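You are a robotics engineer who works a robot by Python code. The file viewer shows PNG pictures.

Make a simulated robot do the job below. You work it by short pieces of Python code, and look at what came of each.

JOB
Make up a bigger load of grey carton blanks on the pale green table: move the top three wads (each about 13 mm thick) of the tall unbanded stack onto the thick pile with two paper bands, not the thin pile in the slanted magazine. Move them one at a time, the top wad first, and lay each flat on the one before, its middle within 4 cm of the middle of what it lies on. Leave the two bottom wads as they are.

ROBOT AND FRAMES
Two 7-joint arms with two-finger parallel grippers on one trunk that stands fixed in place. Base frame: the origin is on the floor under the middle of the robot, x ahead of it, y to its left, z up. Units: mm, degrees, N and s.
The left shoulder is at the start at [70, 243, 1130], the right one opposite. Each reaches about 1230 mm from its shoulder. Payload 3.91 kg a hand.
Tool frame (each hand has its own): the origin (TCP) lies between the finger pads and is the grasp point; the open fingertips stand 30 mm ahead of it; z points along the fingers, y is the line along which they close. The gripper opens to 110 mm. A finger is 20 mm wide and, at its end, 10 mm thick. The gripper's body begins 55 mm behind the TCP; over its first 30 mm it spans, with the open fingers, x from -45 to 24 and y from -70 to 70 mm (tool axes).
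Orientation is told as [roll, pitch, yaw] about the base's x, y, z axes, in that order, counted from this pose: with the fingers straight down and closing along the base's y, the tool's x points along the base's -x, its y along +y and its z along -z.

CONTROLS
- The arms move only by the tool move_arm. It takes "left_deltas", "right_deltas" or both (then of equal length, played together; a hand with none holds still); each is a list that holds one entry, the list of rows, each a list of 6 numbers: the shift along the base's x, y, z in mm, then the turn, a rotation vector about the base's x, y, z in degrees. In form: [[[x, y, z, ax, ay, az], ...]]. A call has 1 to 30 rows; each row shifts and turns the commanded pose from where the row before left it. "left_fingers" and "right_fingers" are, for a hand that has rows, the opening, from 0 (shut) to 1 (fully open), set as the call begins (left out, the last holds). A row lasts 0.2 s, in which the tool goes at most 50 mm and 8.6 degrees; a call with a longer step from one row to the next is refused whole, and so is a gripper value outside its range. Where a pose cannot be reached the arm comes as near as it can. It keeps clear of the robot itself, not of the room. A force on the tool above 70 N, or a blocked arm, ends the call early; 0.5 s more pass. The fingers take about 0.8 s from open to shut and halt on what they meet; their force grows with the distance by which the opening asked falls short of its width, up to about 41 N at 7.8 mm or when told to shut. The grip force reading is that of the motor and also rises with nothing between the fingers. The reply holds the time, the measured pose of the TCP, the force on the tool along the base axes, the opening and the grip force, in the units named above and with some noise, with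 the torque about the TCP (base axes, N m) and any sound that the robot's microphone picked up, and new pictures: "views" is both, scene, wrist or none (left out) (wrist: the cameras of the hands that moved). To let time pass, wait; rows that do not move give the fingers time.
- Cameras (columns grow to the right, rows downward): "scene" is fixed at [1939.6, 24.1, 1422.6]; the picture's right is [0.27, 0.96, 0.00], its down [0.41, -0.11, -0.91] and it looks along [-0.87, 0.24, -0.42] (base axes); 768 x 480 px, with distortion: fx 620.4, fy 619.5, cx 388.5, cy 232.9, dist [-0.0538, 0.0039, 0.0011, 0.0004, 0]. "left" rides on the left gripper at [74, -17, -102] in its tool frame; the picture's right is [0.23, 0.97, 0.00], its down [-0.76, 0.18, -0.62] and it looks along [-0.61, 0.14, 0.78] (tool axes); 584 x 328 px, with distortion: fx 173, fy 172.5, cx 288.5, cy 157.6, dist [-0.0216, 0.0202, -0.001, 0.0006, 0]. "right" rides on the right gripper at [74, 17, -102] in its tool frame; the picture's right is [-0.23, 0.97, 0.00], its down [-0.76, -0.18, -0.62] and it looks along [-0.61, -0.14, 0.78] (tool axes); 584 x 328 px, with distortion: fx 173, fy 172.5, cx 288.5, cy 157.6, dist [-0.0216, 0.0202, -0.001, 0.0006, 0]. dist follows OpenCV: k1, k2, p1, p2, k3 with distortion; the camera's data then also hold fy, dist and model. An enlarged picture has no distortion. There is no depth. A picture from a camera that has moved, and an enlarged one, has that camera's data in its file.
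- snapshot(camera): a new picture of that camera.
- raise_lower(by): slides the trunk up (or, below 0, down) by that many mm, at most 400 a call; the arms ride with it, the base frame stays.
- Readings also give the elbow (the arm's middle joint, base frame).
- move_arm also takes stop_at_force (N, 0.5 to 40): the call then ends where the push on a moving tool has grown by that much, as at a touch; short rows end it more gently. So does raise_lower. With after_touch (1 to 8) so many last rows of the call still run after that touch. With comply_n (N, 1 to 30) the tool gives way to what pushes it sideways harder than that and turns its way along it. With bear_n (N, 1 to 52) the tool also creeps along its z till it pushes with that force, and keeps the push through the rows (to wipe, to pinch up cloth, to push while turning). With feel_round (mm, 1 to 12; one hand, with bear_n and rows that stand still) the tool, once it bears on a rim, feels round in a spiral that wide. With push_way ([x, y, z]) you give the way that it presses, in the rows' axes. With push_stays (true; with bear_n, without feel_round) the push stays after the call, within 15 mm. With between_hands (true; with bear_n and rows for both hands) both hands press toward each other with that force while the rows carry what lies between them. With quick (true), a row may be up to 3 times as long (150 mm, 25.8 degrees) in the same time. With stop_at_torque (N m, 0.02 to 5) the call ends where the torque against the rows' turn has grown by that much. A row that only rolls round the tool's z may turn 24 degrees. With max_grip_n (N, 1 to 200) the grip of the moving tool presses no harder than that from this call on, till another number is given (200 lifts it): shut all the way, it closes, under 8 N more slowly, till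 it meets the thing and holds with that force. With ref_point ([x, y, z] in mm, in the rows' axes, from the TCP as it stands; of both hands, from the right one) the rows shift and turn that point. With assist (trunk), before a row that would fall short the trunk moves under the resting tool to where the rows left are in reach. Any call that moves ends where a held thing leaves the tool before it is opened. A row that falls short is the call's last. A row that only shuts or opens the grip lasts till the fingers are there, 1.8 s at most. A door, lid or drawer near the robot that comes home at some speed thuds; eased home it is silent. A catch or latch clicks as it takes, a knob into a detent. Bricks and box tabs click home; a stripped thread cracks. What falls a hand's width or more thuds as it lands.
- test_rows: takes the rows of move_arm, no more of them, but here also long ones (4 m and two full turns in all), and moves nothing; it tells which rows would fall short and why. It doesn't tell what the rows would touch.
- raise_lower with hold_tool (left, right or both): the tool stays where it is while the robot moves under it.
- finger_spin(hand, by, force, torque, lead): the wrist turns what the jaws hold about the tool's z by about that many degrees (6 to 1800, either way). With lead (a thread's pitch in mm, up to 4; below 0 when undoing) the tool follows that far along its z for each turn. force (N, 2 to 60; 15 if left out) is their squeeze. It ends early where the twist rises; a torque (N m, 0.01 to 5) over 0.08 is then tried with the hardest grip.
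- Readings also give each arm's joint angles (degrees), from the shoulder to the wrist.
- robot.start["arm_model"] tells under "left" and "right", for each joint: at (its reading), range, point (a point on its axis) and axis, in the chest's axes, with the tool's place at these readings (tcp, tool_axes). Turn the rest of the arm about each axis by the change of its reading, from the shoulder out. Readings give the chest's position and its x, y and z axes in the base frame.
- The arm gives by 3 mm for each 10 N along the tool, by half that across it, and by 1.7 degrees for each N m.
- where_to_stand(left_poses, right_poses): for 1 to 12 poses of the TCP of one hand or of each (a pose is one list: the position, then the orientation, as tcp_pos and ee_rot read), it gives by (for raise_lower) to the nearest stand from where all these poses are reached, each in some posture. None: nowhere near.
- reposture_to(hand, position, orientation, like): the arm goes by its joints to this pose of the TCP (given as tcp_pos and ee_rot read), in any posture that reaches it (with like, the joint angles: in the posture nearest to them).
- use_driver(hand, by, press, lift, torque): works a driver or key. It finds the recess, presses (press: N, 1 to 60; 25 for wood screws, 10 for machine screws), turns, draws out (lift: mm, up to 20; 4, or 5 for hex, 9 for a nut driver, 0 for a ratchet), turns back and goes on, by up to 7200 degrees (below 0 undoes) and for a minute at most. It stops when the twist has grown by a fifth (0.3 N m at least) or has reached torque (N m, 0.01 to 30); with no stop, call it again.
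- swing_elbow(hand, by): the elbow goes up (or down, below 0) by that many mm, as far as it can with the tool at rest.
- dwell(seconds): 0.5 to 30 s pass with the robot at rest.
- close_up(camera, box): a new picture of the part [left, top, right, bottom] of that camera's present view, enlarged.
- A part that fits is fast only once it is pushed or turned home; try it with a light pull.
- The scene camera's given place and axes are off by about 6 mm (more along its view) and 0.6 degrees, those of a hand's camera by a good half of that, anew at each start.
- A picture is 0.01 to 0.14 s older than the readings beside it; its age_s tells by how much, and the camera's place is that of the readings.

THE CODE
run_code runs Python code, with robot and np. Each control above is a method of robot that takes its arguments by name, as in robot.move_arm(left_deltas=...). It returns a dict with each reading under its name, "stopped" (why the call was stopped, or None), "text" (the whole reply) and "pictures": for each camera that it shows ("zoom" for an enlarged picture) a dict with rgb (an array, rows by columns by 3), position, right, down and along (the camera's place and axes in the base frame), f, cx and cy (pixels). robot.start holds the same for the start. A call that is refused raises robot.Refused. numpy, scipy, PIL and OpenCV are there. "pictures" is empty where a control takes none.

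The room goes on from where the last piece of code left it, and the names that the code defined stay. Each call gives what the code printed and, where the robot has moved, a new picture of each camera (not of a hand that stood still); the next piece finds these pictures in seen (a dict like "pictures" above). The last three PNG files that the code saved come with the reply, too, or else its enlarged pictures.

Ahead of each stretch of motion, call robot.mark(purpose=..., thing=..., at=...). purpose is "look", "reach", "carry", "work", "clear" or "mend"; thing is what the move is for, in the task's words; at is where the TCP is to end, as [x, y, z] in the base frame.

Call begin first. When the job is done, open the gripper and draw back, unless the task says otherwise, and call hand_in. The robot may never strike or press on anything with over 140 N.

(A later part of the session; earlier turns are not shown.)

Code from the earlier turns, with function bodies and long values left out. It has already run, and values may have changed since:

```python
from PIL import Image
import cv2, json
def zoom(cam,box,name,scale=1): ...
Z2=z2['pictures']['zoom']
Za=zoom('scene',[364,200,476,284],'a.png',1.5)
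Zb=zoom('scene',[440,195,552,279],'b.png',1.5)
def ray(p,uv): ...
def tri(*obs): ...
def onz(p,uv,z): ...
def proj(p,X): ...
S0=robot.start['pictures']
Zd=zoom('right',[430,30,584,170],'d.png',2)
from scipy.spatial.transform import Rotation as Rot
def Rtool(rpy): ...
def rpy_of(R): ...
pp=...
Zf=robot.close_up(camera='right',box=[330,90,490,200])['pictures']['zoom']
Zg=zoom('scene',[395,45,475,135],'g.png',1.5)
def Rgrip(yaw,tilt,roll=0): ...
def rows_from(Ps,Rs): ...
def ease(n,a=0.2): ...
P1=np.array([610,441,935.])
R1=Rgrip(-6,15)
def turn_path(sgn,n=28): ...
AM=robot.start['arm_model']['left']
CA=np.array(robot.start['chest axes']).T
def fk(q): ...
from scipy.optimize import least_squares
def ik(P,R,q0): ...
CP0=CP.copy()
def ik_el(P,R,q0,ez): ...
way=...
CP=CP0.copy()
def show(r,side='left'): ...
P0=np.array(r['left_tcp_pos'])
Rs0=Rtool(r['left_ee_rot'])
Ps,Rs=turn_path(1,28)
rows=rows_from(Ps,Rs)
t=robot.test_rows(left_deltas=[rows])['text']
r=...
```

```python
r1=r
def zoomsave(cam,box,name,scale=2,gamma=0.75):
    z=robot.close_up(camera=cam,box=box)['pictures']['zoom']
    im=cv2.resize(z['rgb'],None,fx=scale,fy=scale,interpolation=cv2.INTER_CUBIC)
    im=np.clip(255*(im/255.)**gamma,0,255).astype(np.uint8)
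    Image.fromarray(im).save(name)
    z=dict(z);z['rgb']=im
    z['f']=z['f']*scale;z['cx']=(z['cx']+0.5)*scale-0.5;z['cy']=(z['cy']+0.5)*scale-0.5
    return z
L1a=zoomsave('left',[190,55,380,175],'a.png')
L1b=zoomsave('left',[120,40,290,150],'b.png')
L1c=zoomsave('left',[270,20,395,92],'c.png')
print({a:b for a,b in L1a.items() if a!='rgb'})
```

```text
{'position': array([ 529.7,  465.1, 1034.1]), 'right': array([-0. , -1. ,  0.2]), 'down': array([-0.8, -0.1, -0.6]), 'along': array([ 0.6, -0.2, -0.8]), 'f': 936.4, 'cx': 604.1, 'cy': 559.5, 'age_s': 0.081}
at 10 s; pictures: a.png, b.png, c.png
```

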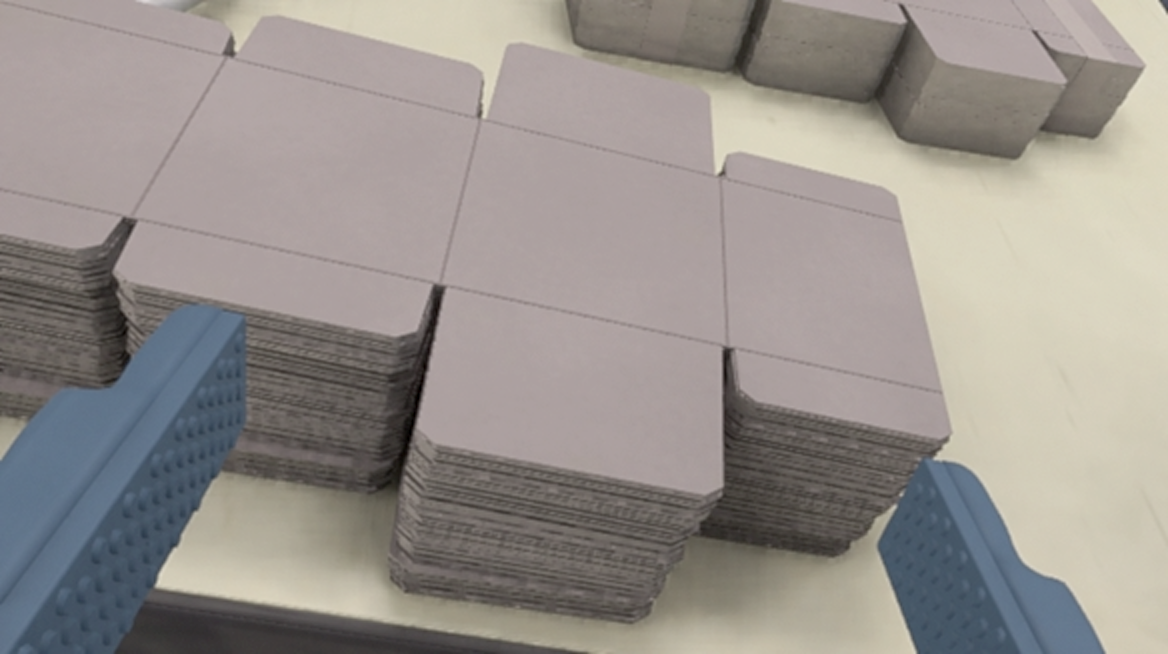

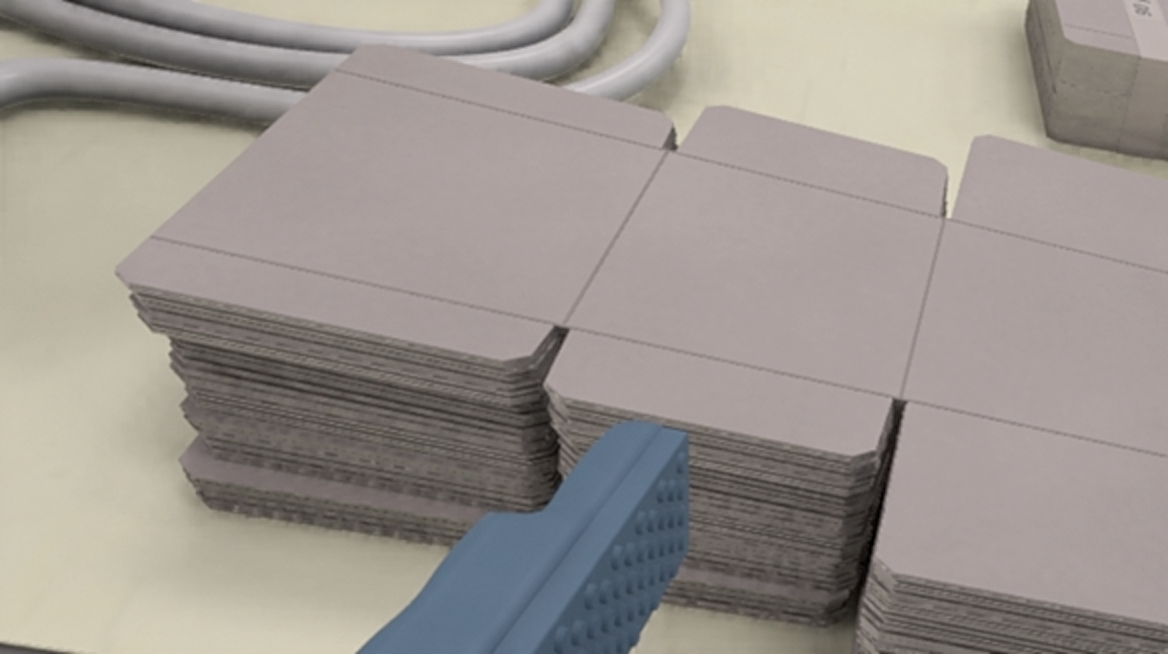

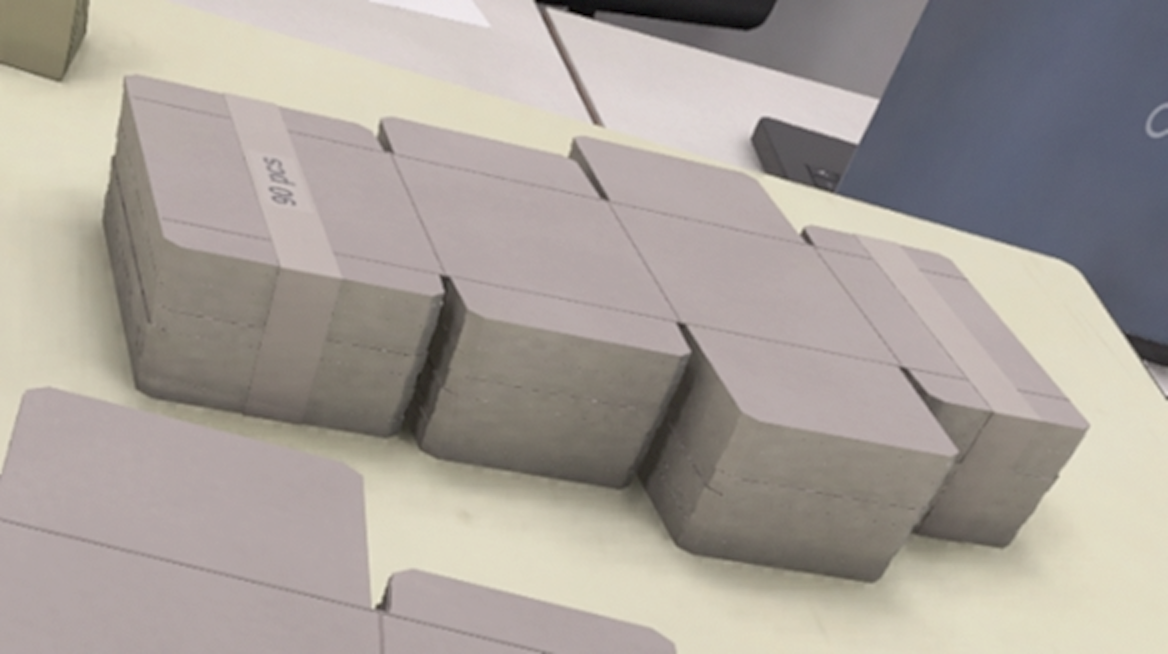

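```python
np.set_printoptions(precision=2,suppress=True)
def scaled(z,s):
    z=dict(z);z['f']=z['f']*s;z['cx']=(z['cx']+0.5)*s-0.5;z['cy']=(z['cy']+0.5)*s-0.5;return z
Zd2=scaled(Zd,2);Zg2=scaled(Zg,1.5);Zf2=scaled(Zf,2);Za2=scaled(Za,1.5);Zb2=scaled(Zb,1.5)
def tw(r,side,p): return np.array(r[side+'_tcp_pos'])+Rtool(r[side+'_ee_rot'])@np.array(p,float)
def adj(p,c):
    B=np.column_stack([p['right'],p['down'],p['along']])
    B2=B@Rot.from_rotvec(c[3:],degrees=True).as_matrix()
    q=dict(p);q['position']=np.array(p['position'])+B@c[:3];q['right'],q['down'],q['along']=B2.T;return q
obs=[]  # cam, pic, thing, name/point, uv, sigma
def add(cam,pic,thing,d,s=1.5):
    for k,v in d.items(): obs.append((cam,pic,thing,k,np.array(v,float),s))
add('left',L1a,'S',{'A0':(942,392),'A1':(727,347),'A2':(441,285),'A3':(132,217),'B0':(900,221),'B1':(720,176),'B2':(481,119),'B3':(226,56)})
add('left',L1b,'S',{'A4':(150,236),'B4':(336,69),'A3':(564,325),'B3':(668,150),'A2':(901,399),'B2':(945,217)})
add('left',L1c,'P',{'A4':(160,218),'B4':(128,96),'A3':(445,274),'B3':(391,152),'A2':(680,321),'B2':(609,200),'A1':(903,367),'B1':(812,245),'A0':(1068,398),'B0':(965,279)},2.5)
add('right',Zd2,'S',{'A0':(316,311),'A1':(509,287),'A2':(761,258),'A3':(1018,228),'B0':(235,507),'B1':(398,491),'B2':(609,470),'B3':(822,449),'B4':(1062,426)},2)
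add('scene',Za2,'S',{'A0':(163,201),'A1':(432,178),'A2':(757,151),'A3':(1070,125),'B0':(218,352),'B1':(500,328),'B2':(847,298)},2)
add('scene',Zb2,'S',{'A2':(106,195),'A3':(418,169),'A4':(752,142),'B2':(196,341),'B3':(526,312),'B4':(879,281)},2)
add('scene',Z2,'P',{k:v for k,v in pp.items() if k[0] in 'AB'},1.5)
def addk(cam,pic,X,uv,s=2): obs.append((cam,pic,'K',np.array(X),np.array(uv,float),s))
for p,uv in [((10,-55.1,30),(244,316)),((-10,-55.1,30),(245,421)),((10,55.1,30),(924,461)),((-10,55.1,30),(878,545))]: addk('left',L1a,tw(r1,'left',p),uv)
for p,uv in [((-10,-55.1,30),(411,657)),((-10,55.1,30),(741,628)),((10,55.1,30),(721,614))]: addk('scene',Zg2,tw(robot.start,'left',p),uv,4)
for p,uv in [((10,55,30),(279,107)),((-10,55,30),(276,236))]: addk('right',Zf2,tw(robot.start,'right',p),uv,3)
def blankpt(pose,dims,k):
    # pose: x,y,z,yaw of the body's centre; dims: width, four panel lengths
    w=dims[0];ys=np.r_[0,np.cumsum(dims[1:5])];ys=ys-ys[-1]/2
    l=np.array([(-w/2 if k[0]=='A' else w/2),ys[int(k[1])],0])
    return pose[:3]+Rot.from_euler('z',pose[3],degrees=True).apply(l)
def solve(things,verbose=False):
    names=list(things)
    def unpack(x):
        return {'scene':x[0:6],'left':x[6:12],'right':x[12:18]},x[18:23],{n:x[23+4*i:27+4*i] for i,n in enumerate(names)}
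    def res(x):
        C,dims,T=unpack(x);out=[]
        for cam,pic,th,k,uv,s in obs:
            X=k if th=='K' else blankpt(T[th],dims,k)
            out+=list((proj(adj(pic,C[cam]),X)-uv)/s)
        out+=list(C['scene']/[5,5,8,.5,.5,.5])+list(C['left']/[3,3,4,.3,.3,.3])+list(C['right']/[3,3,4,.3,.3,.3])
        return np.array(out)
    x0=np.r_[np.zeros(18),91,70,87,87,93,np.concatenate([things[n] for n in names])]
    so=least_squares(res,x0,loss='soft_l1')
    sd=np.sqrt(np.diag(np.linalg.inv(so.jac.T@so.jac)))
    print('rms',np.sqrt(np.mean(so.fun**2)))
    if verbose:
        for o,e in zip(obs,so.fun[:2*len(obs)].reshape(-1,2)):
            if np.abs(e).max()>1.5: print(o[0],o[2],o[3],e)
    return unpack(so.x),unpack(sd)
(C,dims,T),(sC,sd_,sT)=solve({'S':[797,478,866,-6],'P':[1115,250,843,5]},True)
print(C,dims,T,sT,sep='\n')
```

```text
rms 0.6270363949218168
left K [643.66 491.99 938.44] [ 0.19 -2.33]
left K [638.51 492.55 919.13] [-0.12  1.79]
left K [632.13 382.4  938.34] [ 0.43 -2.92]
{'scene': array([-1.75, -0.77,  6.42, -0.26, -0.59,  0.52]), 'left': array([ 1.17, -3.9 , -4.21, -0.16,  0.29, -0.07]), 'right': array([-1.17, -1.77,  2.55, -0.14,  0.02, -0.33])}
[90.16 69.48 85.78 83.96 92.23]
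{'S': array([795.87, 468.67, 863.47,  -5.58]), 'P': array([1113.64,  242.62,  843.51,    4.58])}
{'S': array([0.85, 0.54, 0.66, 0.16]), 'P': array([1.88, 1.36, 1.09, 0.21])}
at 10 s; pictures: none, as the robot has not moved
```

```python
def loc(pose,X): return Rot.from_euler('z',-pose[3],degrees=True).apply(np.array(X)-pose[:3])
def glob(pose,l): return pose[:3]+Rot.from_euler('z',pose[3],degrees=True).apply(np.array(l,float))
La=adj(L1a,C['left'])
for k,v in {'f2 +y side':(421,428),'f2 +y end':(437,445),'f2 -y end':(703,495),'f2 -y side':(722,487),'f2 root+':(445,287),'f2 root-':(723,347),'f3 a':(395,337),'f3 side':(417,330),'f3 b':(122,282),'f1 a':(758,402),'f1 b':(938,438),'far2 a':(517,42),'far2 b':(700,86)}.items():
    print(k,loc(T['S'],onz(La,v,T['S'][2])))
L1d=zoomsave('left',[240,120,325,172],'a.png')
L1e=zoomsave('left',[190,100,250,145],'b.png',gamma=0.6)
L1f=zoomsave('left',[320,128,380,173],'c.png',gamma=0.6)
```

```text
f2 +y side [-100.93  -14.25    0.  ]
f2 +y end [-105.52  -18.96    0.  ]
f2 -y end [-105.28  -87.76    0.  ]
f2 -y side [-101.27  -93.02    0.  ]
f2 root+ [-45.86 -11.91   0.  ]
f2 root- [-45.82 -94.74   0.  ]
f3 a [-70.37  -2.24   0.  ]
f3 side [-65.9   -7.35   0.  ]
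f3 b [-70.87  67.03   0.  ]
f1 a [ -66.3  -104.71    0.  ]
f1 b [ -65.67 -160.84    0.  ]
far2 a [103.31 -16.68   0.  ]
far2 b [105.89 -89.23   0.  ]
at 10 s; pictures: a.png, b.png, c.png
```

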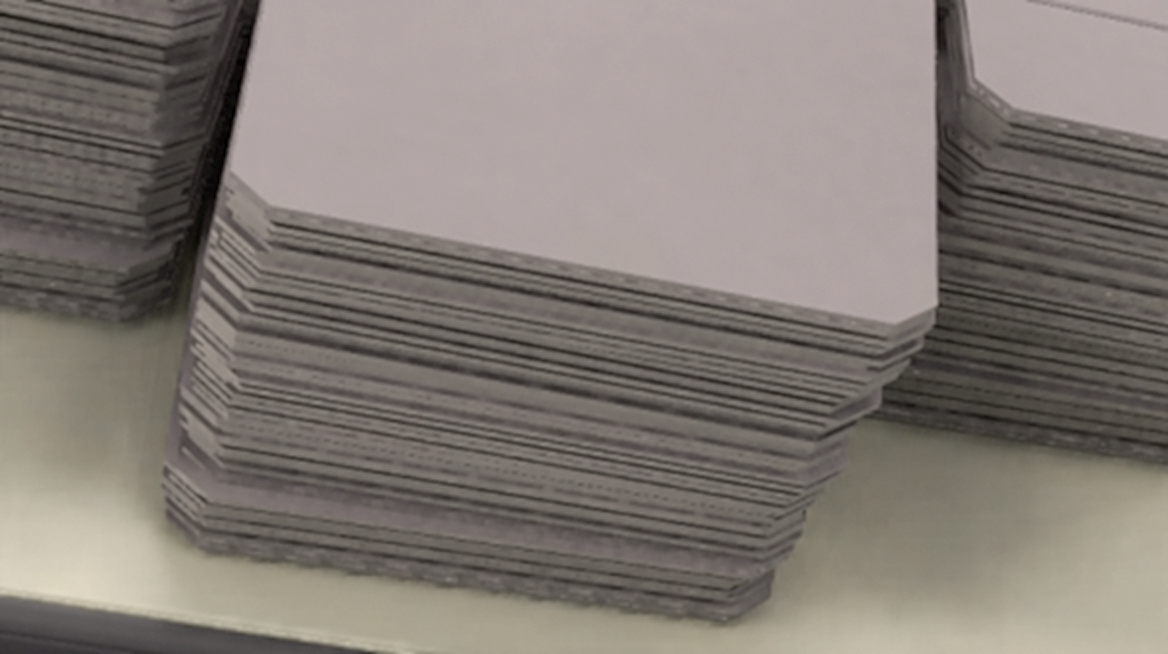

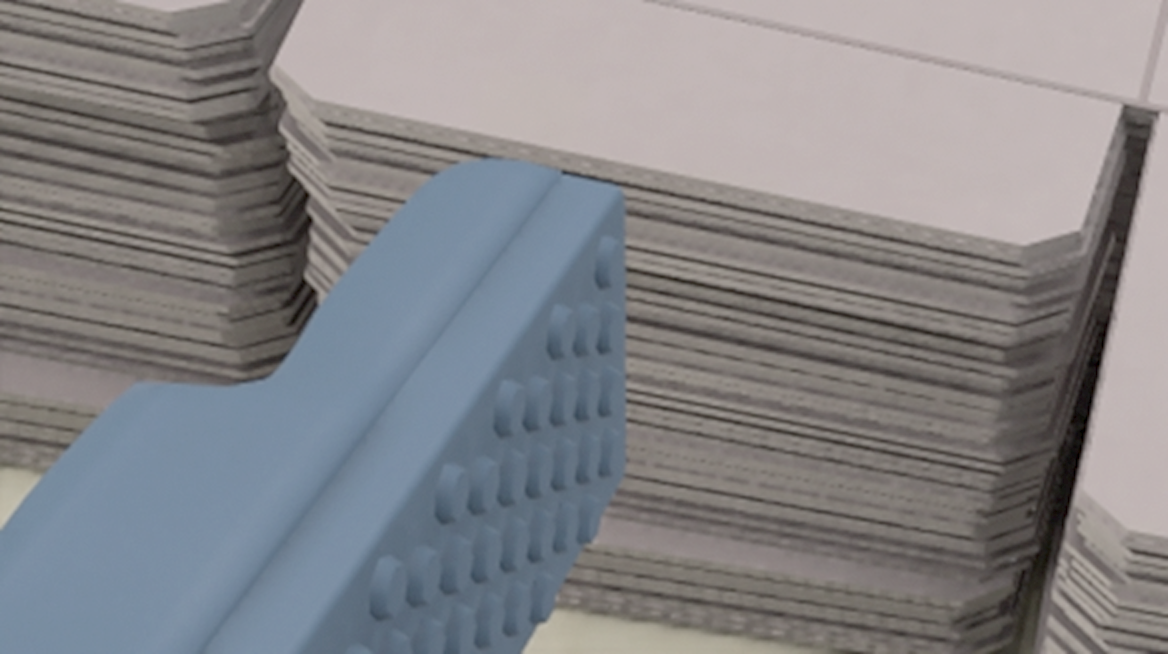

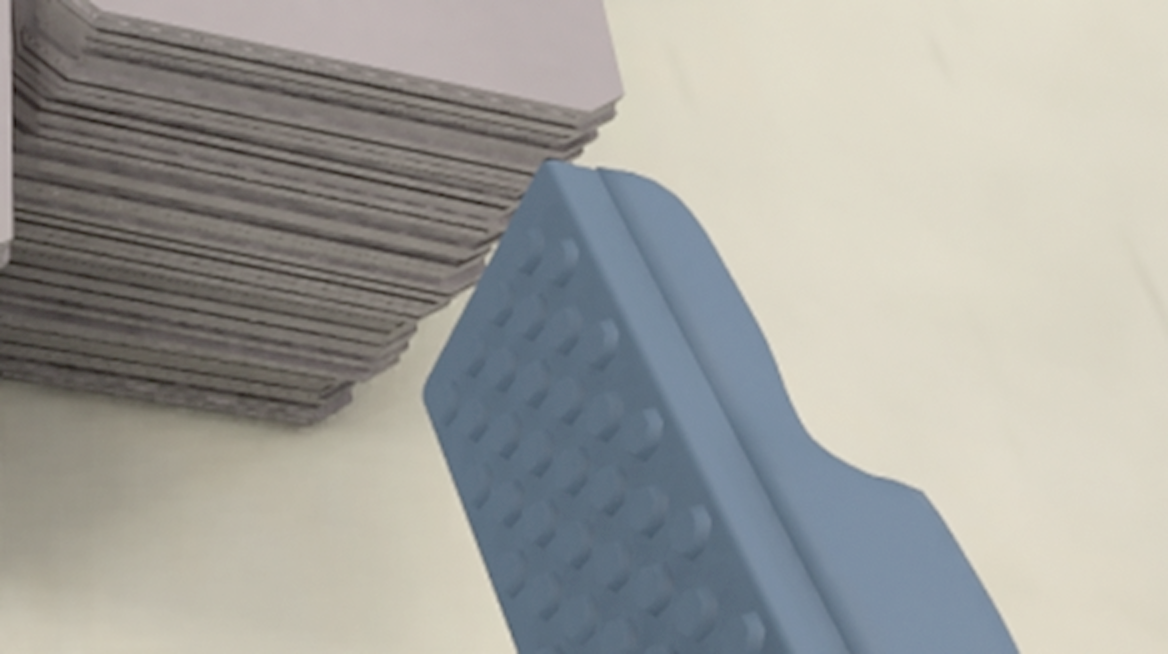

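```python
def cur(r): return np.array(r['left_tcp_pos']),Rtool(r['left_ee_rot'])
def bez(pts,s):
    pts=[np.array(p,float) for p in pts]
    def at(t):
        q=pts
        while len(q)>1: q=[a+(b-a)*t for a,b in zip(q[:-1],q[1:])]
        return q[0]
    tt=np.linspace(0,1,400);Q=np.array([at(t) for t in tt]);L=np.r_[0,np.cumsum(np.linalg.norm(np.diff(Q,axis=0),axis=1))]
    return [at(np.interp(x*L[-1],L,tt)) for x in s]
def slerp(Ra,Rb,s):
    rv=Rot.from_matrix(Rb@Ra.T).as_rotvec();return [Rot.from_rotvec(rv*t).as_matrix()@Ra for t in s]
TILT=15
def grasp_pose(pose,depth=11,xc=-76.5):
    R=Rgrip(pose[3],TILT)
    corner=glob(pose,(xc,-53.4,-depth))
    return corner-R@np.array([-10,0,30.]),R
Pg,Rg=grasp_pose(T['S'],10.5,-78)
print(Pg)
Pa,Ra=cur(r)
s=ease(9,0.3)
rows=rows_from(bez([Pa,Pg-45*Rg[:,2]+[0,0,5],Pg],s),slerp(Ra,Rg,s))
robot.mark(purpose='reach',thing='top wad of the tall unbanded stack',at=list(map(float,Pg)))
r=robot.move_arm(left_deltas=[rows],views='none');show(r);r2=r
L2a=zoomsave('left',[170,45,410,200],'a.png')
L2b=zoomsave('left',[50,15,290,150],'b.png')
Sa=zoomsave('scene',[365,170,493,270],'c.png',1.5,1)
```

```text
[686.78 425.67 870.39]
t 12.4 stop None
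   tcp_pos [686.3, 423.4, 869.7]
   ee_rot [0.1, 74.9, 174.6]
   force [0.9, 0.3, -0.8]
   wrist_torque [0.03, 0.0, -0.02]
   opening 110.3
   grip_force 0.1
   joint angles [-9.8, 46.8, -15.5, 110.7, -23.0, -21.8, -113.1]
   elbow [41.3, 629.5, 1002.9]
   ['chest position: [10.5, 5.1, 1378.9]']
at 12 s; pictures: scene, left, a.png, b.png, c.png
```

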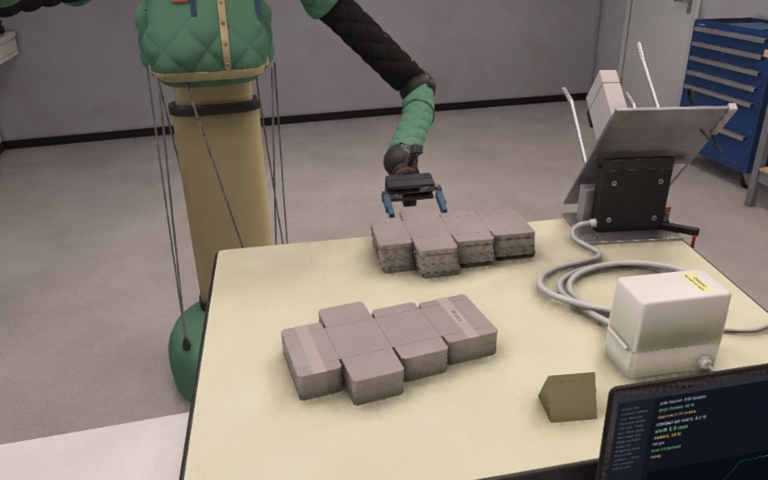

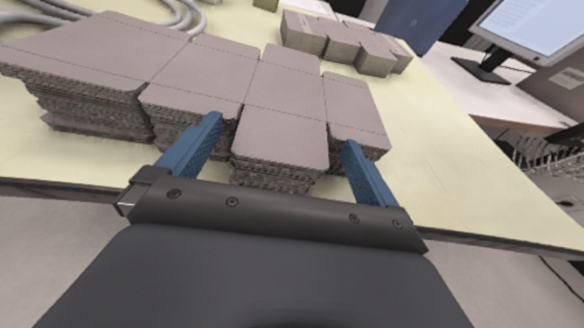

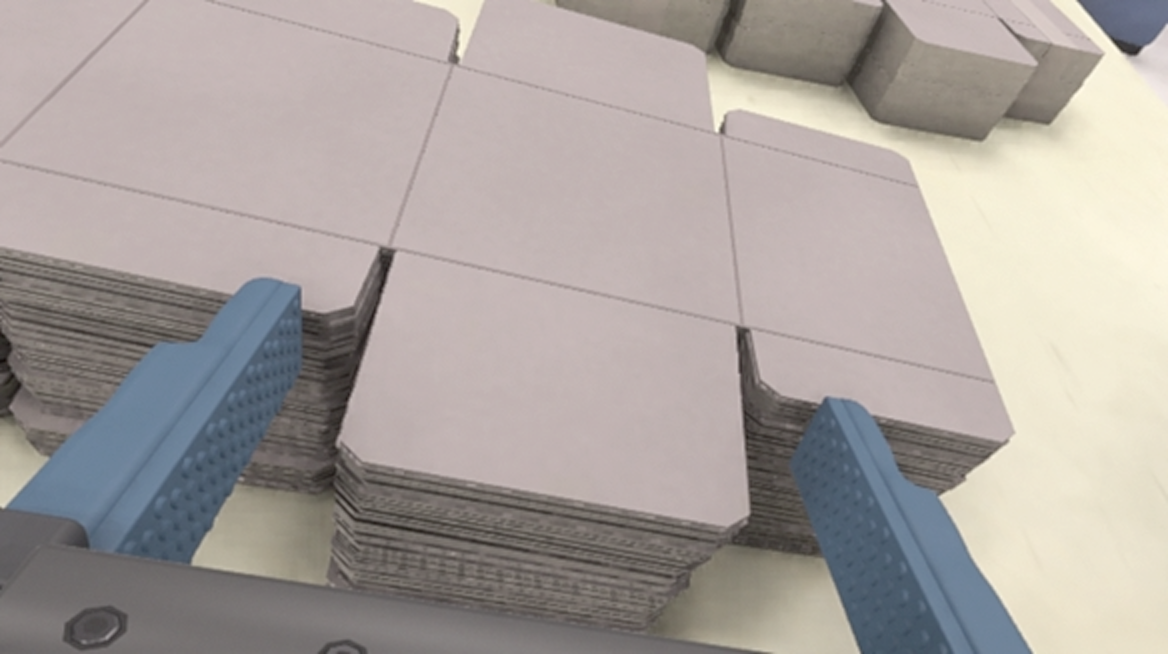

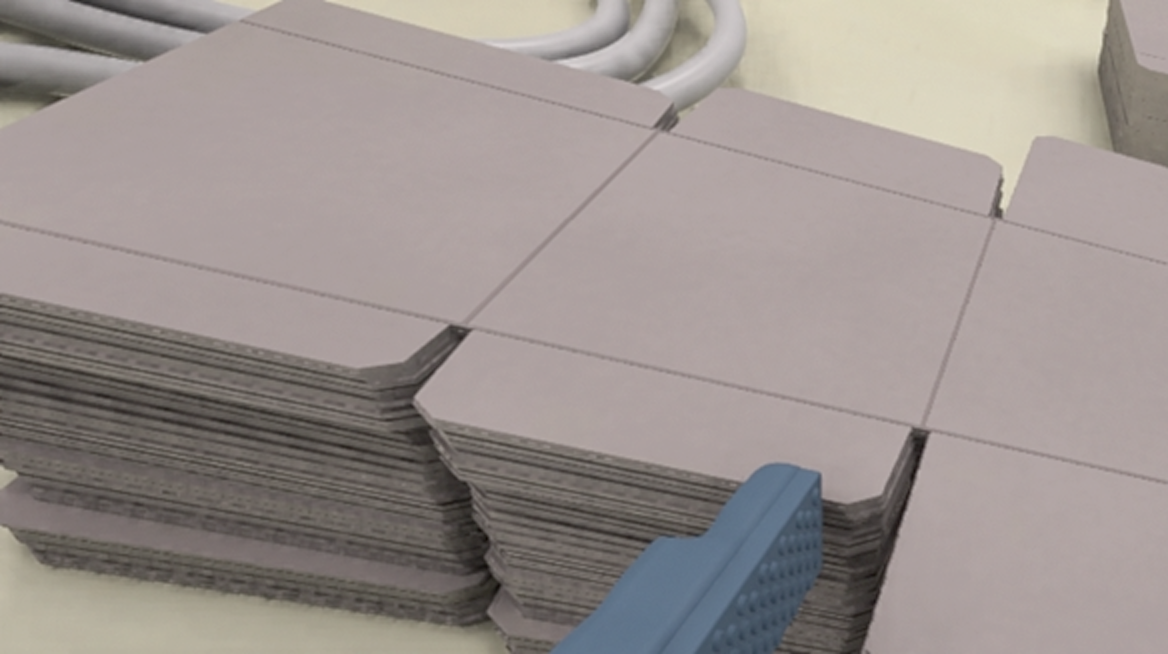

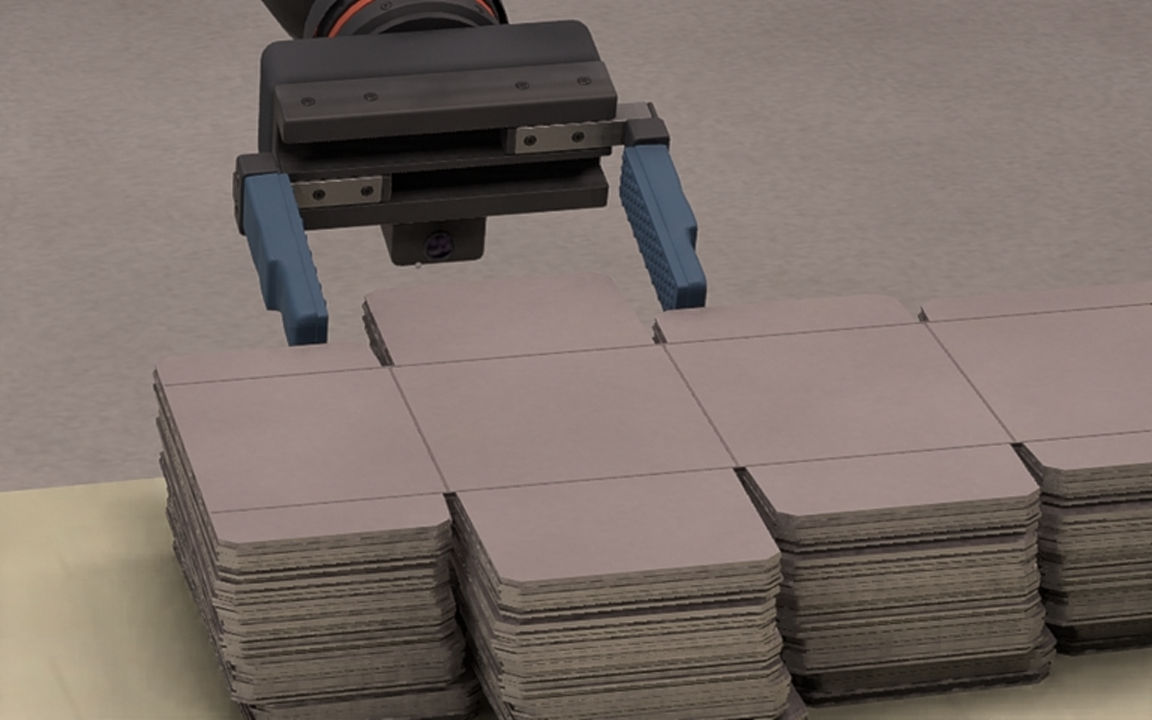

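```python
obs[:]=[o for o in obs if not (o[0]=='left' and o[2]=='K')]
for p,uv in [((9.4,-55.4,29.6),(624,188)),((-9.4,-55.4,29.6),(624,475))]: addk('left',L1e,tw(r1,'left',p),uv,6)
for p,uv in [((9.4,55.4,29.6),(548,160)),((-9.4,55.4,29.6),(424,397))]: addk('left',L1f,tw(r1,'left',p),uv,6)
for p,uv in [((9.4,-55.4,29.6),(300,287)),((-9.4,-55.4,29.6),(301,371)),((9.4,55.4,29.6),(828,398)),((-9.4,55.4,29.6),(791,464))]: addk('left',L2a,tw(r2,'left',p),uv,1.5)
for p,uv in [((9.4,55.4,29.6),(327,317)),((9.4,-55.4,29.6),(677,288))]: addk('scene',Sa,tw(r2,'left',p),uv,2)
add('left',L2a,'S',{'A0':(994,382),'A1':(742,326),'A2':(390,248),'B0':(917,186),'B1':(722,134),'B2':(453,65)})
add('left',L2b,'S',{'A3':(461,326),'A2':(922,429),'B3':(661,130),'B2':(996,218),'B4':(240,21)},2)
add('scene',Sa,'S',{'A0':(165,385),'A1':(390,366),'A2':(662,343),'A3':(925,321),'B0':(211,513),'B1':(447,492),'B2':(739,467),'B3':(1016,443)})
(C,dims,T),(sC,sd_,sT)=solve({'S':T['S'],'P':T['P']},True)
print(C,dims,T,sT,sep='\n')
for p in [(-10,-55,30),(-10,55,30)]: print('corner in wad frame',loc(T['S'],tw(r2,'left',p)))
# wad thickness: bottom edge of the stack against its top
for nm,a,b in [('f2 far a',(Za2,(618,672)),None)]:
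    pass
X,e=tri((adj(Zd2,C['right']),(485,74)),(adj(L1a,C['left']),(637,622)));print('bottom corner flap2',X,e)
X,e=tri((adj(Zd2,C['right']),(688,42)),(adj(L1a,C['left']),(406,592)));print('bottom corner flap2',X,e)
X,e=tri((adj(Zd2,C['right']),(255,211)),(adj(L1a,C['left']),(836,556)));print('bottom corner flap1',X,e)
X,e=tri((adj(Z2,C['scene']),(183,176)),(adj(L1c,C['left']),(878,581)));
# seam heights along the far flap's end, from the scene view
Sc=adj(Za2,C['scene'])
def on_localx(pic,uv,pose,lx):
    o,d=ray(pic,uv);ol=loc(pose,o);dl=Rot.from_euler('z',-pose[3],degrees=True).apply(d);return ol+dl*(lx-ol[0])/dl[0]
for v in [(730,422),(730,462),(730,614),(760,659)]: print(v,on_localx(Sc,v,T['S'],105.5))
```

```text
rms 0.79068045914191
left K [643.15 492.35 937.97] [-3.28 -2.89]
left K [638.31 492.87 919.81] [-2.93 -3.17]
left K [631.56 382.16 937.87] [-0.78 -2.12]
left K [626.72 382.68 919.71] [-0.5  -3.02]
left K [722.49 475.57 871.04] [2.54 2.17]
left K [717.61 476.03 852.89] [1.82 0.54]
left K [711.88 365.28 871.09] [-0.41  1.56]
left K [707.   365.74 852.94] [0.69 1.8 ]
scene S B1 [ 1.7  -0.06]
{'scene': array([-1.78, -2.12, 13.03, -0.26, -0.6 ,  0.55]), 'left': array([ 1.64, -2.61, -4.34, -0.07,  0.28, -0.04]), 'right': array([-1.27, -1.37,  2.54,  0.02,  0.09, -0.42])}
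[89.96 69.11 85.47 83.65 91.91]
{'S': array([793.98, 468.23, 864.14,  -5.54]), 'P': array([1110.71,  243.06,  844.57,    4.55])}
{'S': array([0.57, 0.41, 0.41, 0.11]), 'P': array([1.45, 0.88, 0.7 , 0.17])}
corner in wad frame [-76.53  -0.01 -11.94]
corner in wad frame [ -76.44 -110.01  -11.89]
bottom corner flap2 [680.07 392.66 800.99] [np.float64(0.656084336939757), np.float64(0.6560843369399653)]
bottom corner flap2 [684.88 463.52 800.92] [np.float64(0.12695905979603037), np.float64(0.12695905979592237)]
bottom corner flap1 [714.67 318.29 799.92] [np.float64(0.5831896177049083), np.float64(0.5831896177049276)]
(730, 422) [105.5  -54.74   0.61]
(730, 462) [105.5  -54.52  -9.82]
(730, 614) [105.5  -53.65 -50.13]
(760, 659) [105.5  -46.07 -63.08]
at 12 s; pictures: none, as the robot has not moved
```

```python
Z6=[0.,0,0,0,0,0]
robot.mark(purpose='reach',thing='top wad of the tall unbanded stack',at=[686.5,425,871])
r=robot.move_arm(left_deltas=[[[0.2,1.6,1.2,0,0,0]]],left_fingers=0.85);show(r)
r=robot.move_arm(left_deltas=[[Z6,Z6,Z6]],left_fingers=0.0);show(r);rg1=r
G1=zoomsave('left',[170,45,410,200],'a.png')
```

```text
t 13.1 stop None
   tcp_pos [687.9, 425.6, 872.7]
   ee_rot [0.3, 74.8, 174.9]
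   force [0.0, -0.2, -0.8]
   wrist_torque [0.02, -0.04, 0.0]
   opening 93.9
   grip_force 0.1
   joint angles [-9.8, 47.1, -15.4, 110.7, -22.7, -21.7, -113.0]
   elbow [40.8, 629.2, 1004.9]
   ['chest position: [10.4, 5.2, 1378.9]']
t 14.1 stop None
   tcp_pos [688.7, 426.4, 871.2]
   ee_rot [0.6, 74.9, 175.1]
   force [0.4, -0.4, -0.1]
   wrist_torque [-0.36, 0.08, -0.08]
   opening 81.5
   grip_force 41.2
   joint angles [-9.7, 47.3, -15.6, 110.7, -22.5, -21.8, -113.0]
   elbow [41.7, 632.6, 1002.6]
   ['left_mean force: [0.46, -0.33, -0.08]', 'right_mean force: [0.18, 0.15, -0.16]', 'chest position: [10.4, 5.1, 1378.9]']
at 14 s; pictures: scene, left, a.png
```

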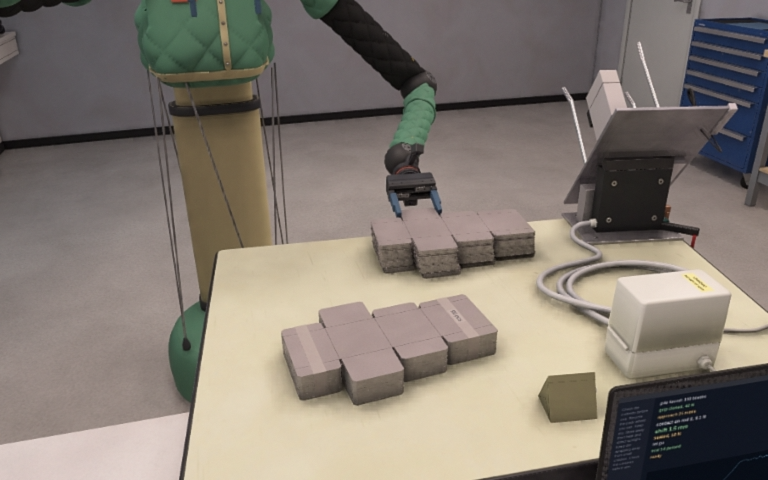

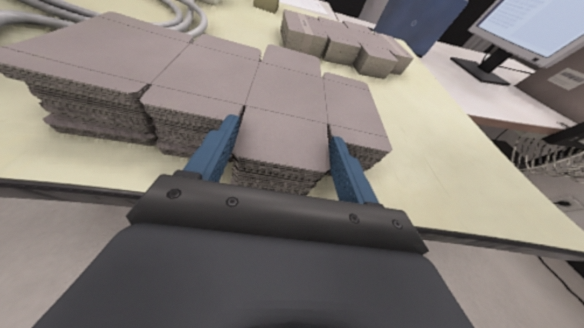

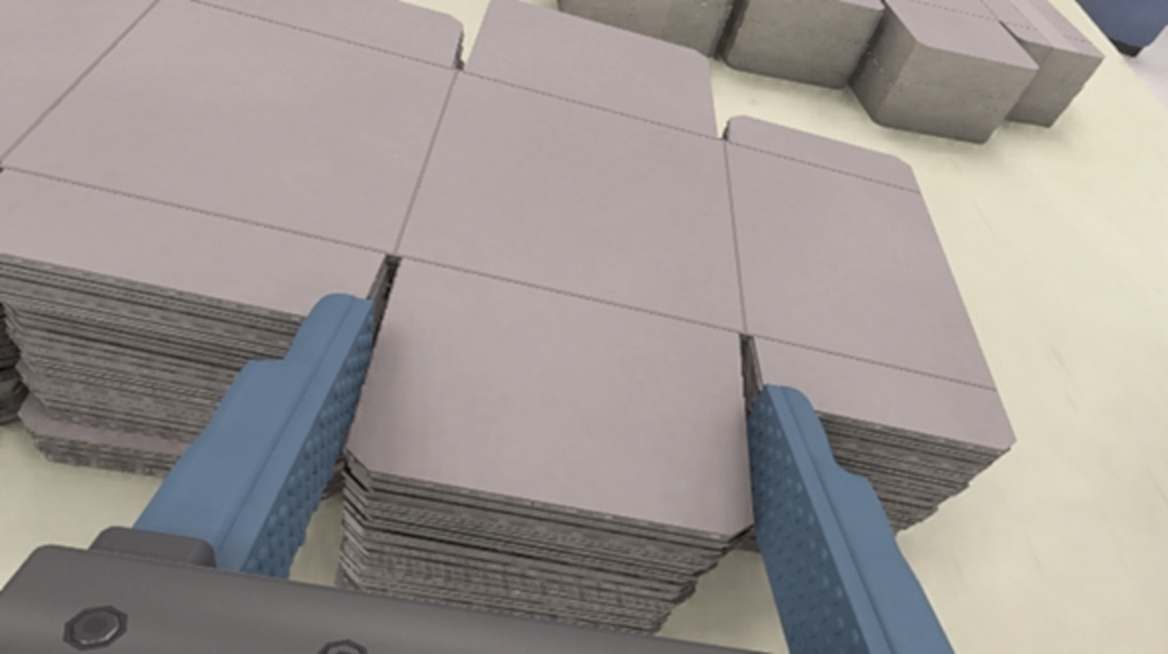

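```python
robot.mark(purpose='carry',thing='top wad of the tall unbanded stack',at=[688,426,889])
r=robot.move_arm(left_deltas=[[[0,0,2,0,0,0],[0,0,4,0,0,0],[0,0,6,0,0,0],[0,0,5,0,0,0],Z6,Z6]]);show(r);rl1=r
G2=zoomsave('left',[170,45,410,200],'a.png')
Sb=zoomsave('scene',[360,170,552,290],'c.png',1.5,1)
```

```text
t 15.6 stop None
   tcp_pos [687.3, 426.8, 889.0]
   ee_rot [1.5, 74.7, 175.9]
   force [-0.1, 0.6, -4.7]
   wrist_torque [-0.17, 0.53, -0.03]
   opening 81.8
   grip_force 40.8
   joint angles [-9.4, 49.1, -16.0, 112.4, -21.0, -23.6, -112.6]
   elbow [44.3, 644.9, 1014.6]
   ['left_mean force: [0.34, 0.21, -4.51]', 'right_mean force: [-0.01, 0.23, 0.02]', 'chest position: [10.9, 5.6, 1378.9]']
at 16 s; pictures: scene, left, a.png, c.png
```

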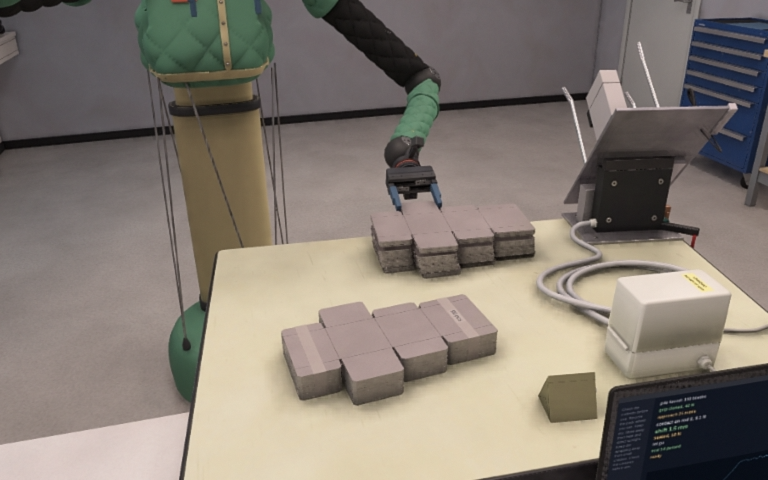

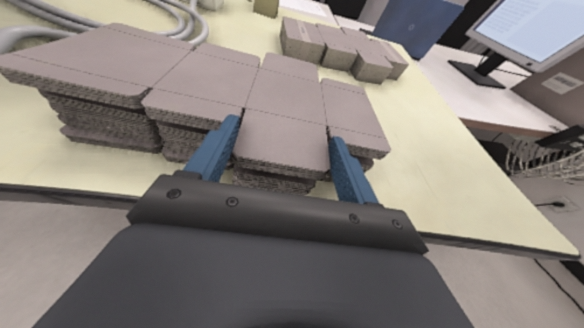

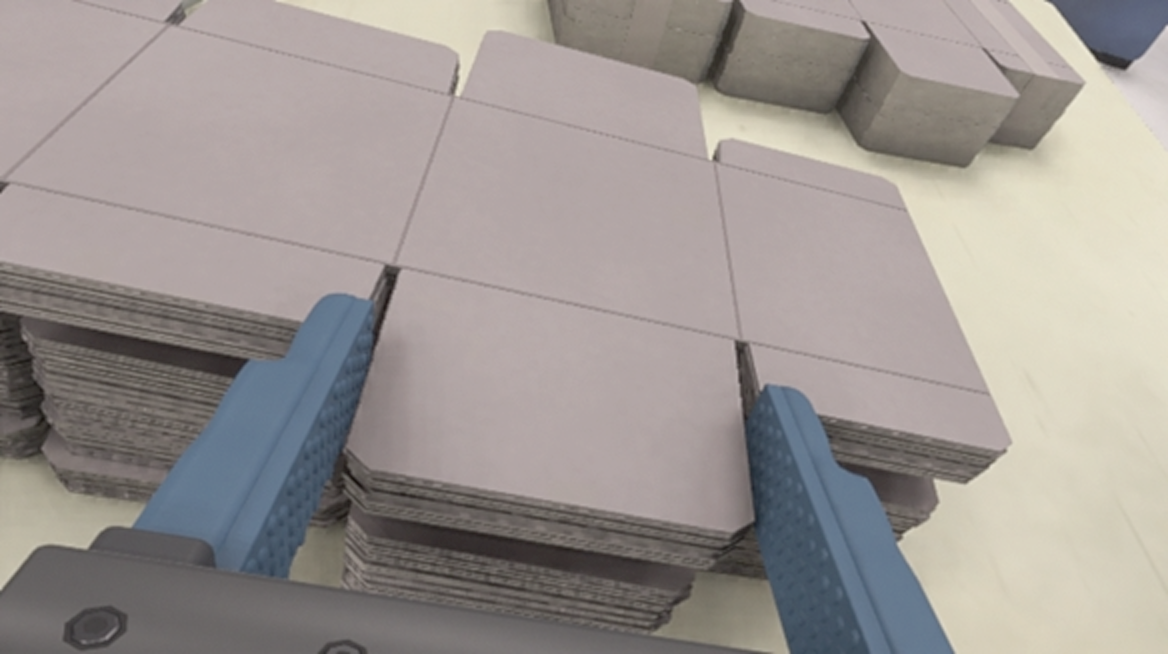

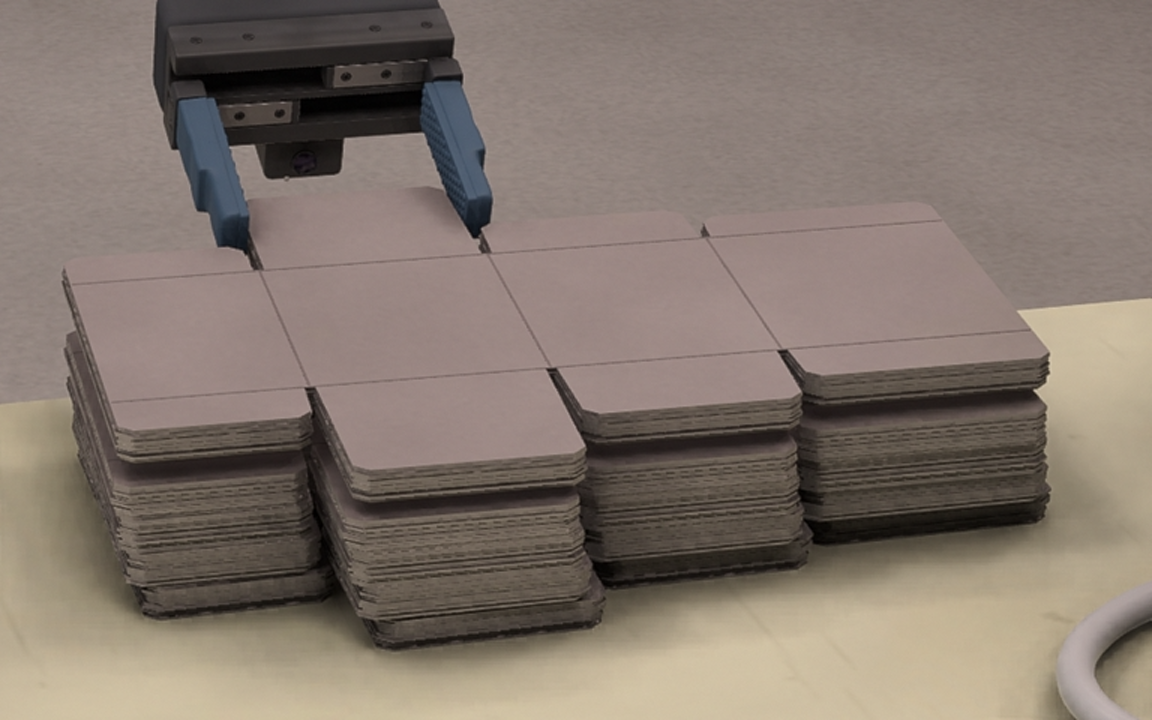

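```python
def fit6(ob,x0):
    def res(x):
        out=[]
        for cam,pic,d in ob:
            pc=adj(pic,C[cam])
            for k,uv in d.items():
                l=blankpt(np.zeros(4),dims,k)
                X=x[:3]+Rot.from_euler('xyz',x[3:],degrees=True).apply(l)
                out+=list(proj(pc,X)-uv)
        return np.array(out)
    so=least_squares(res,x0);return so.x,np.sqrt(np.mean(so.fun**2))
x0=np.r_[T['S'][:3],0,0,T['S'][3]]
print(fit6([('left',G1,{'A0':(996,390),'A1':(747,334),'A2':(394,256),'A3':(0,168),'B0':(920,192),'B1':(727,140),'B2':(458,71)})],x0))
print(fit6([('left',G2,{'A0':(988,394),'A1':(742,342),'A2':(393,267),'A3':(2,183),'B0':(907,211),'B1':(716,161),'B2':(455,97),'B3':(171,23)})],x0))
G3=zoomsave('left',[170,45,410,200],'a.png')
def flow(Ga,Gb,pts):
    a=cv2.cvtColor(Ga['rgb'],cv2.COLOR_RGB2GRAY);b=cv2.cvtColor(Gb['rgb'],cv2.COLOR_RGB2GRAY)
    p=np.float32(pts).reshape(-1,1,2)
    q,st,er=cv2.calcOpticalFlowPyrLK(a,b,p,None,winSize=(41,41),maxLevel=2)
    return (q-p).reshape(-1,2)
print(flow(G2,G3,[(742,342),(393,267),(716,161),(455,97),(495,33)]))
print(robot.snapshot(camera='left')['text'])
```

```text
(array([794.34, 468.54, 863.84,  -0.14,  -0.25,  -5.91]), np.float64(0.822593558738031))
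(array([794.81, 468.15, 873.82,  -0.59,   3.08,  -5.56]), np.float64(0.8178026494921296))
[[ 0.02  0.11]
 [-0.05  0.12]
 [-0.02  0.15]
 [-0.01  0.04]
 [ 0.32  0.35]]
taken
at 16 s; pictures: a.png
```

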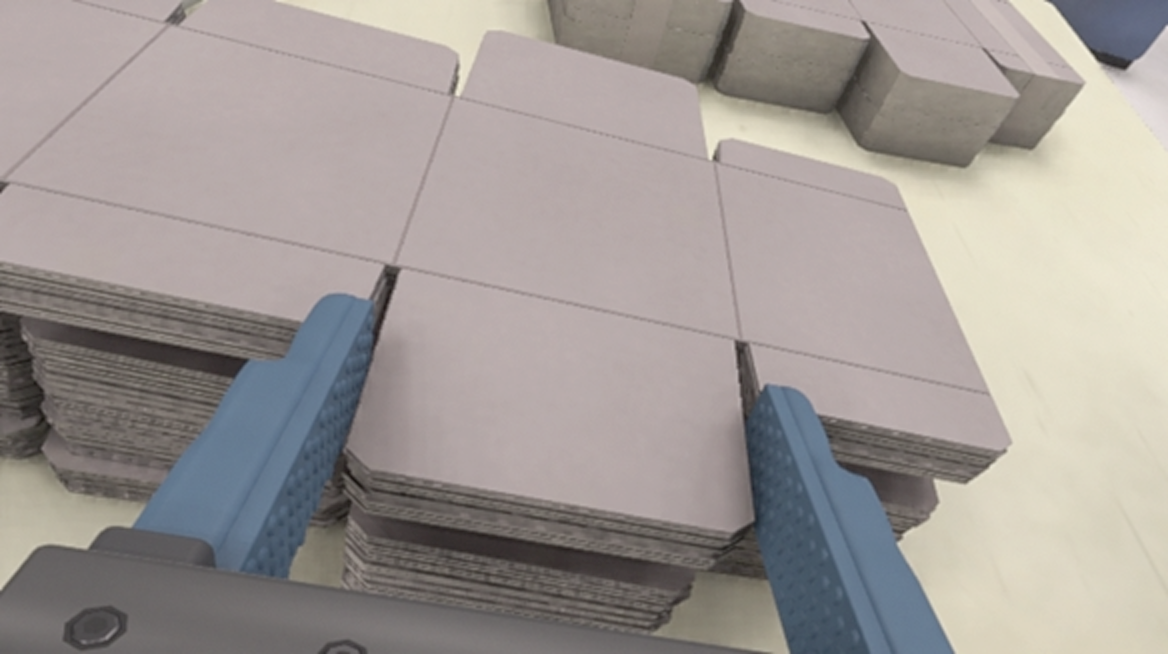

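```python
robot.mark(purpose='carry',thing='top wad of the tall unbanded stack',at=[690,424,905])
ax=Rot.from_euler('z',-5.6,degrees=True).apply([0.5,-3.0,0])
s=ease(5,0.4)
rows=[list(map(float,np.r_[np.array([3,-2,16.])*d,ax*d])) for d in np.diff(s)]
r=robot.move_arm(left_deltas=[rows]);show(r);rl2=r
G4=zoomsave('left',[170,45,410,200],'a.png')
print(flow(G2,G4,[(742,342),(393,267),(716,161),(455,97),(495,33)]))
Sb=zoomsave('scene',[360,160,552,280],'c.png',1.5,1)
Sc0=adj(S0['scene'],C['scene'])
print('box',[onz(Sc0,v,800.5) for v in [(607,352),(631,380),(718,368)]],'wedge',[onz(Sc0,v,800.5) for v in [(539,398),(549,421),(597,418)]])
```

```text
t 17.1 stop None
   tcp_pos [690.5, 424.2, 903.2]
   ee_rot [-1.0, 77.8, 173.4]
   force [0.1, -0.4, -5.6]
   wrist_torque [-0.17, 0.51, 0.0]
   opening 81.8
   grip_force 41.3
   joint angles [-10.1, 47.1, -13.7, 112.9, -24.2, -21.9, -112.3]
   elbow [42.1, 633.6, 1005.8]
   ['chest position: [10.9, 5.5, 1378.9]']
[[ -4.6    9.03]
 [ -1.02  11.54]
 [ 71.75 -26.93]
 [ -3.14  28.1 ]
 [ -5.64  34.86]]
box [array([1212.39,  588.99,  800.5 ]), array([1286.94,  583.61,  800.5 ]), array([1302.42,  735.27,  800.5 ])] wedge [array([1283.3 ,  426.94,  800.5 ]), array([1331.97,  417.31,  800.5 ]), array([1346.4 ,  486.04,  800.5 ])]
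at 17 s; pictures: scene, left, a.png, c.png
```

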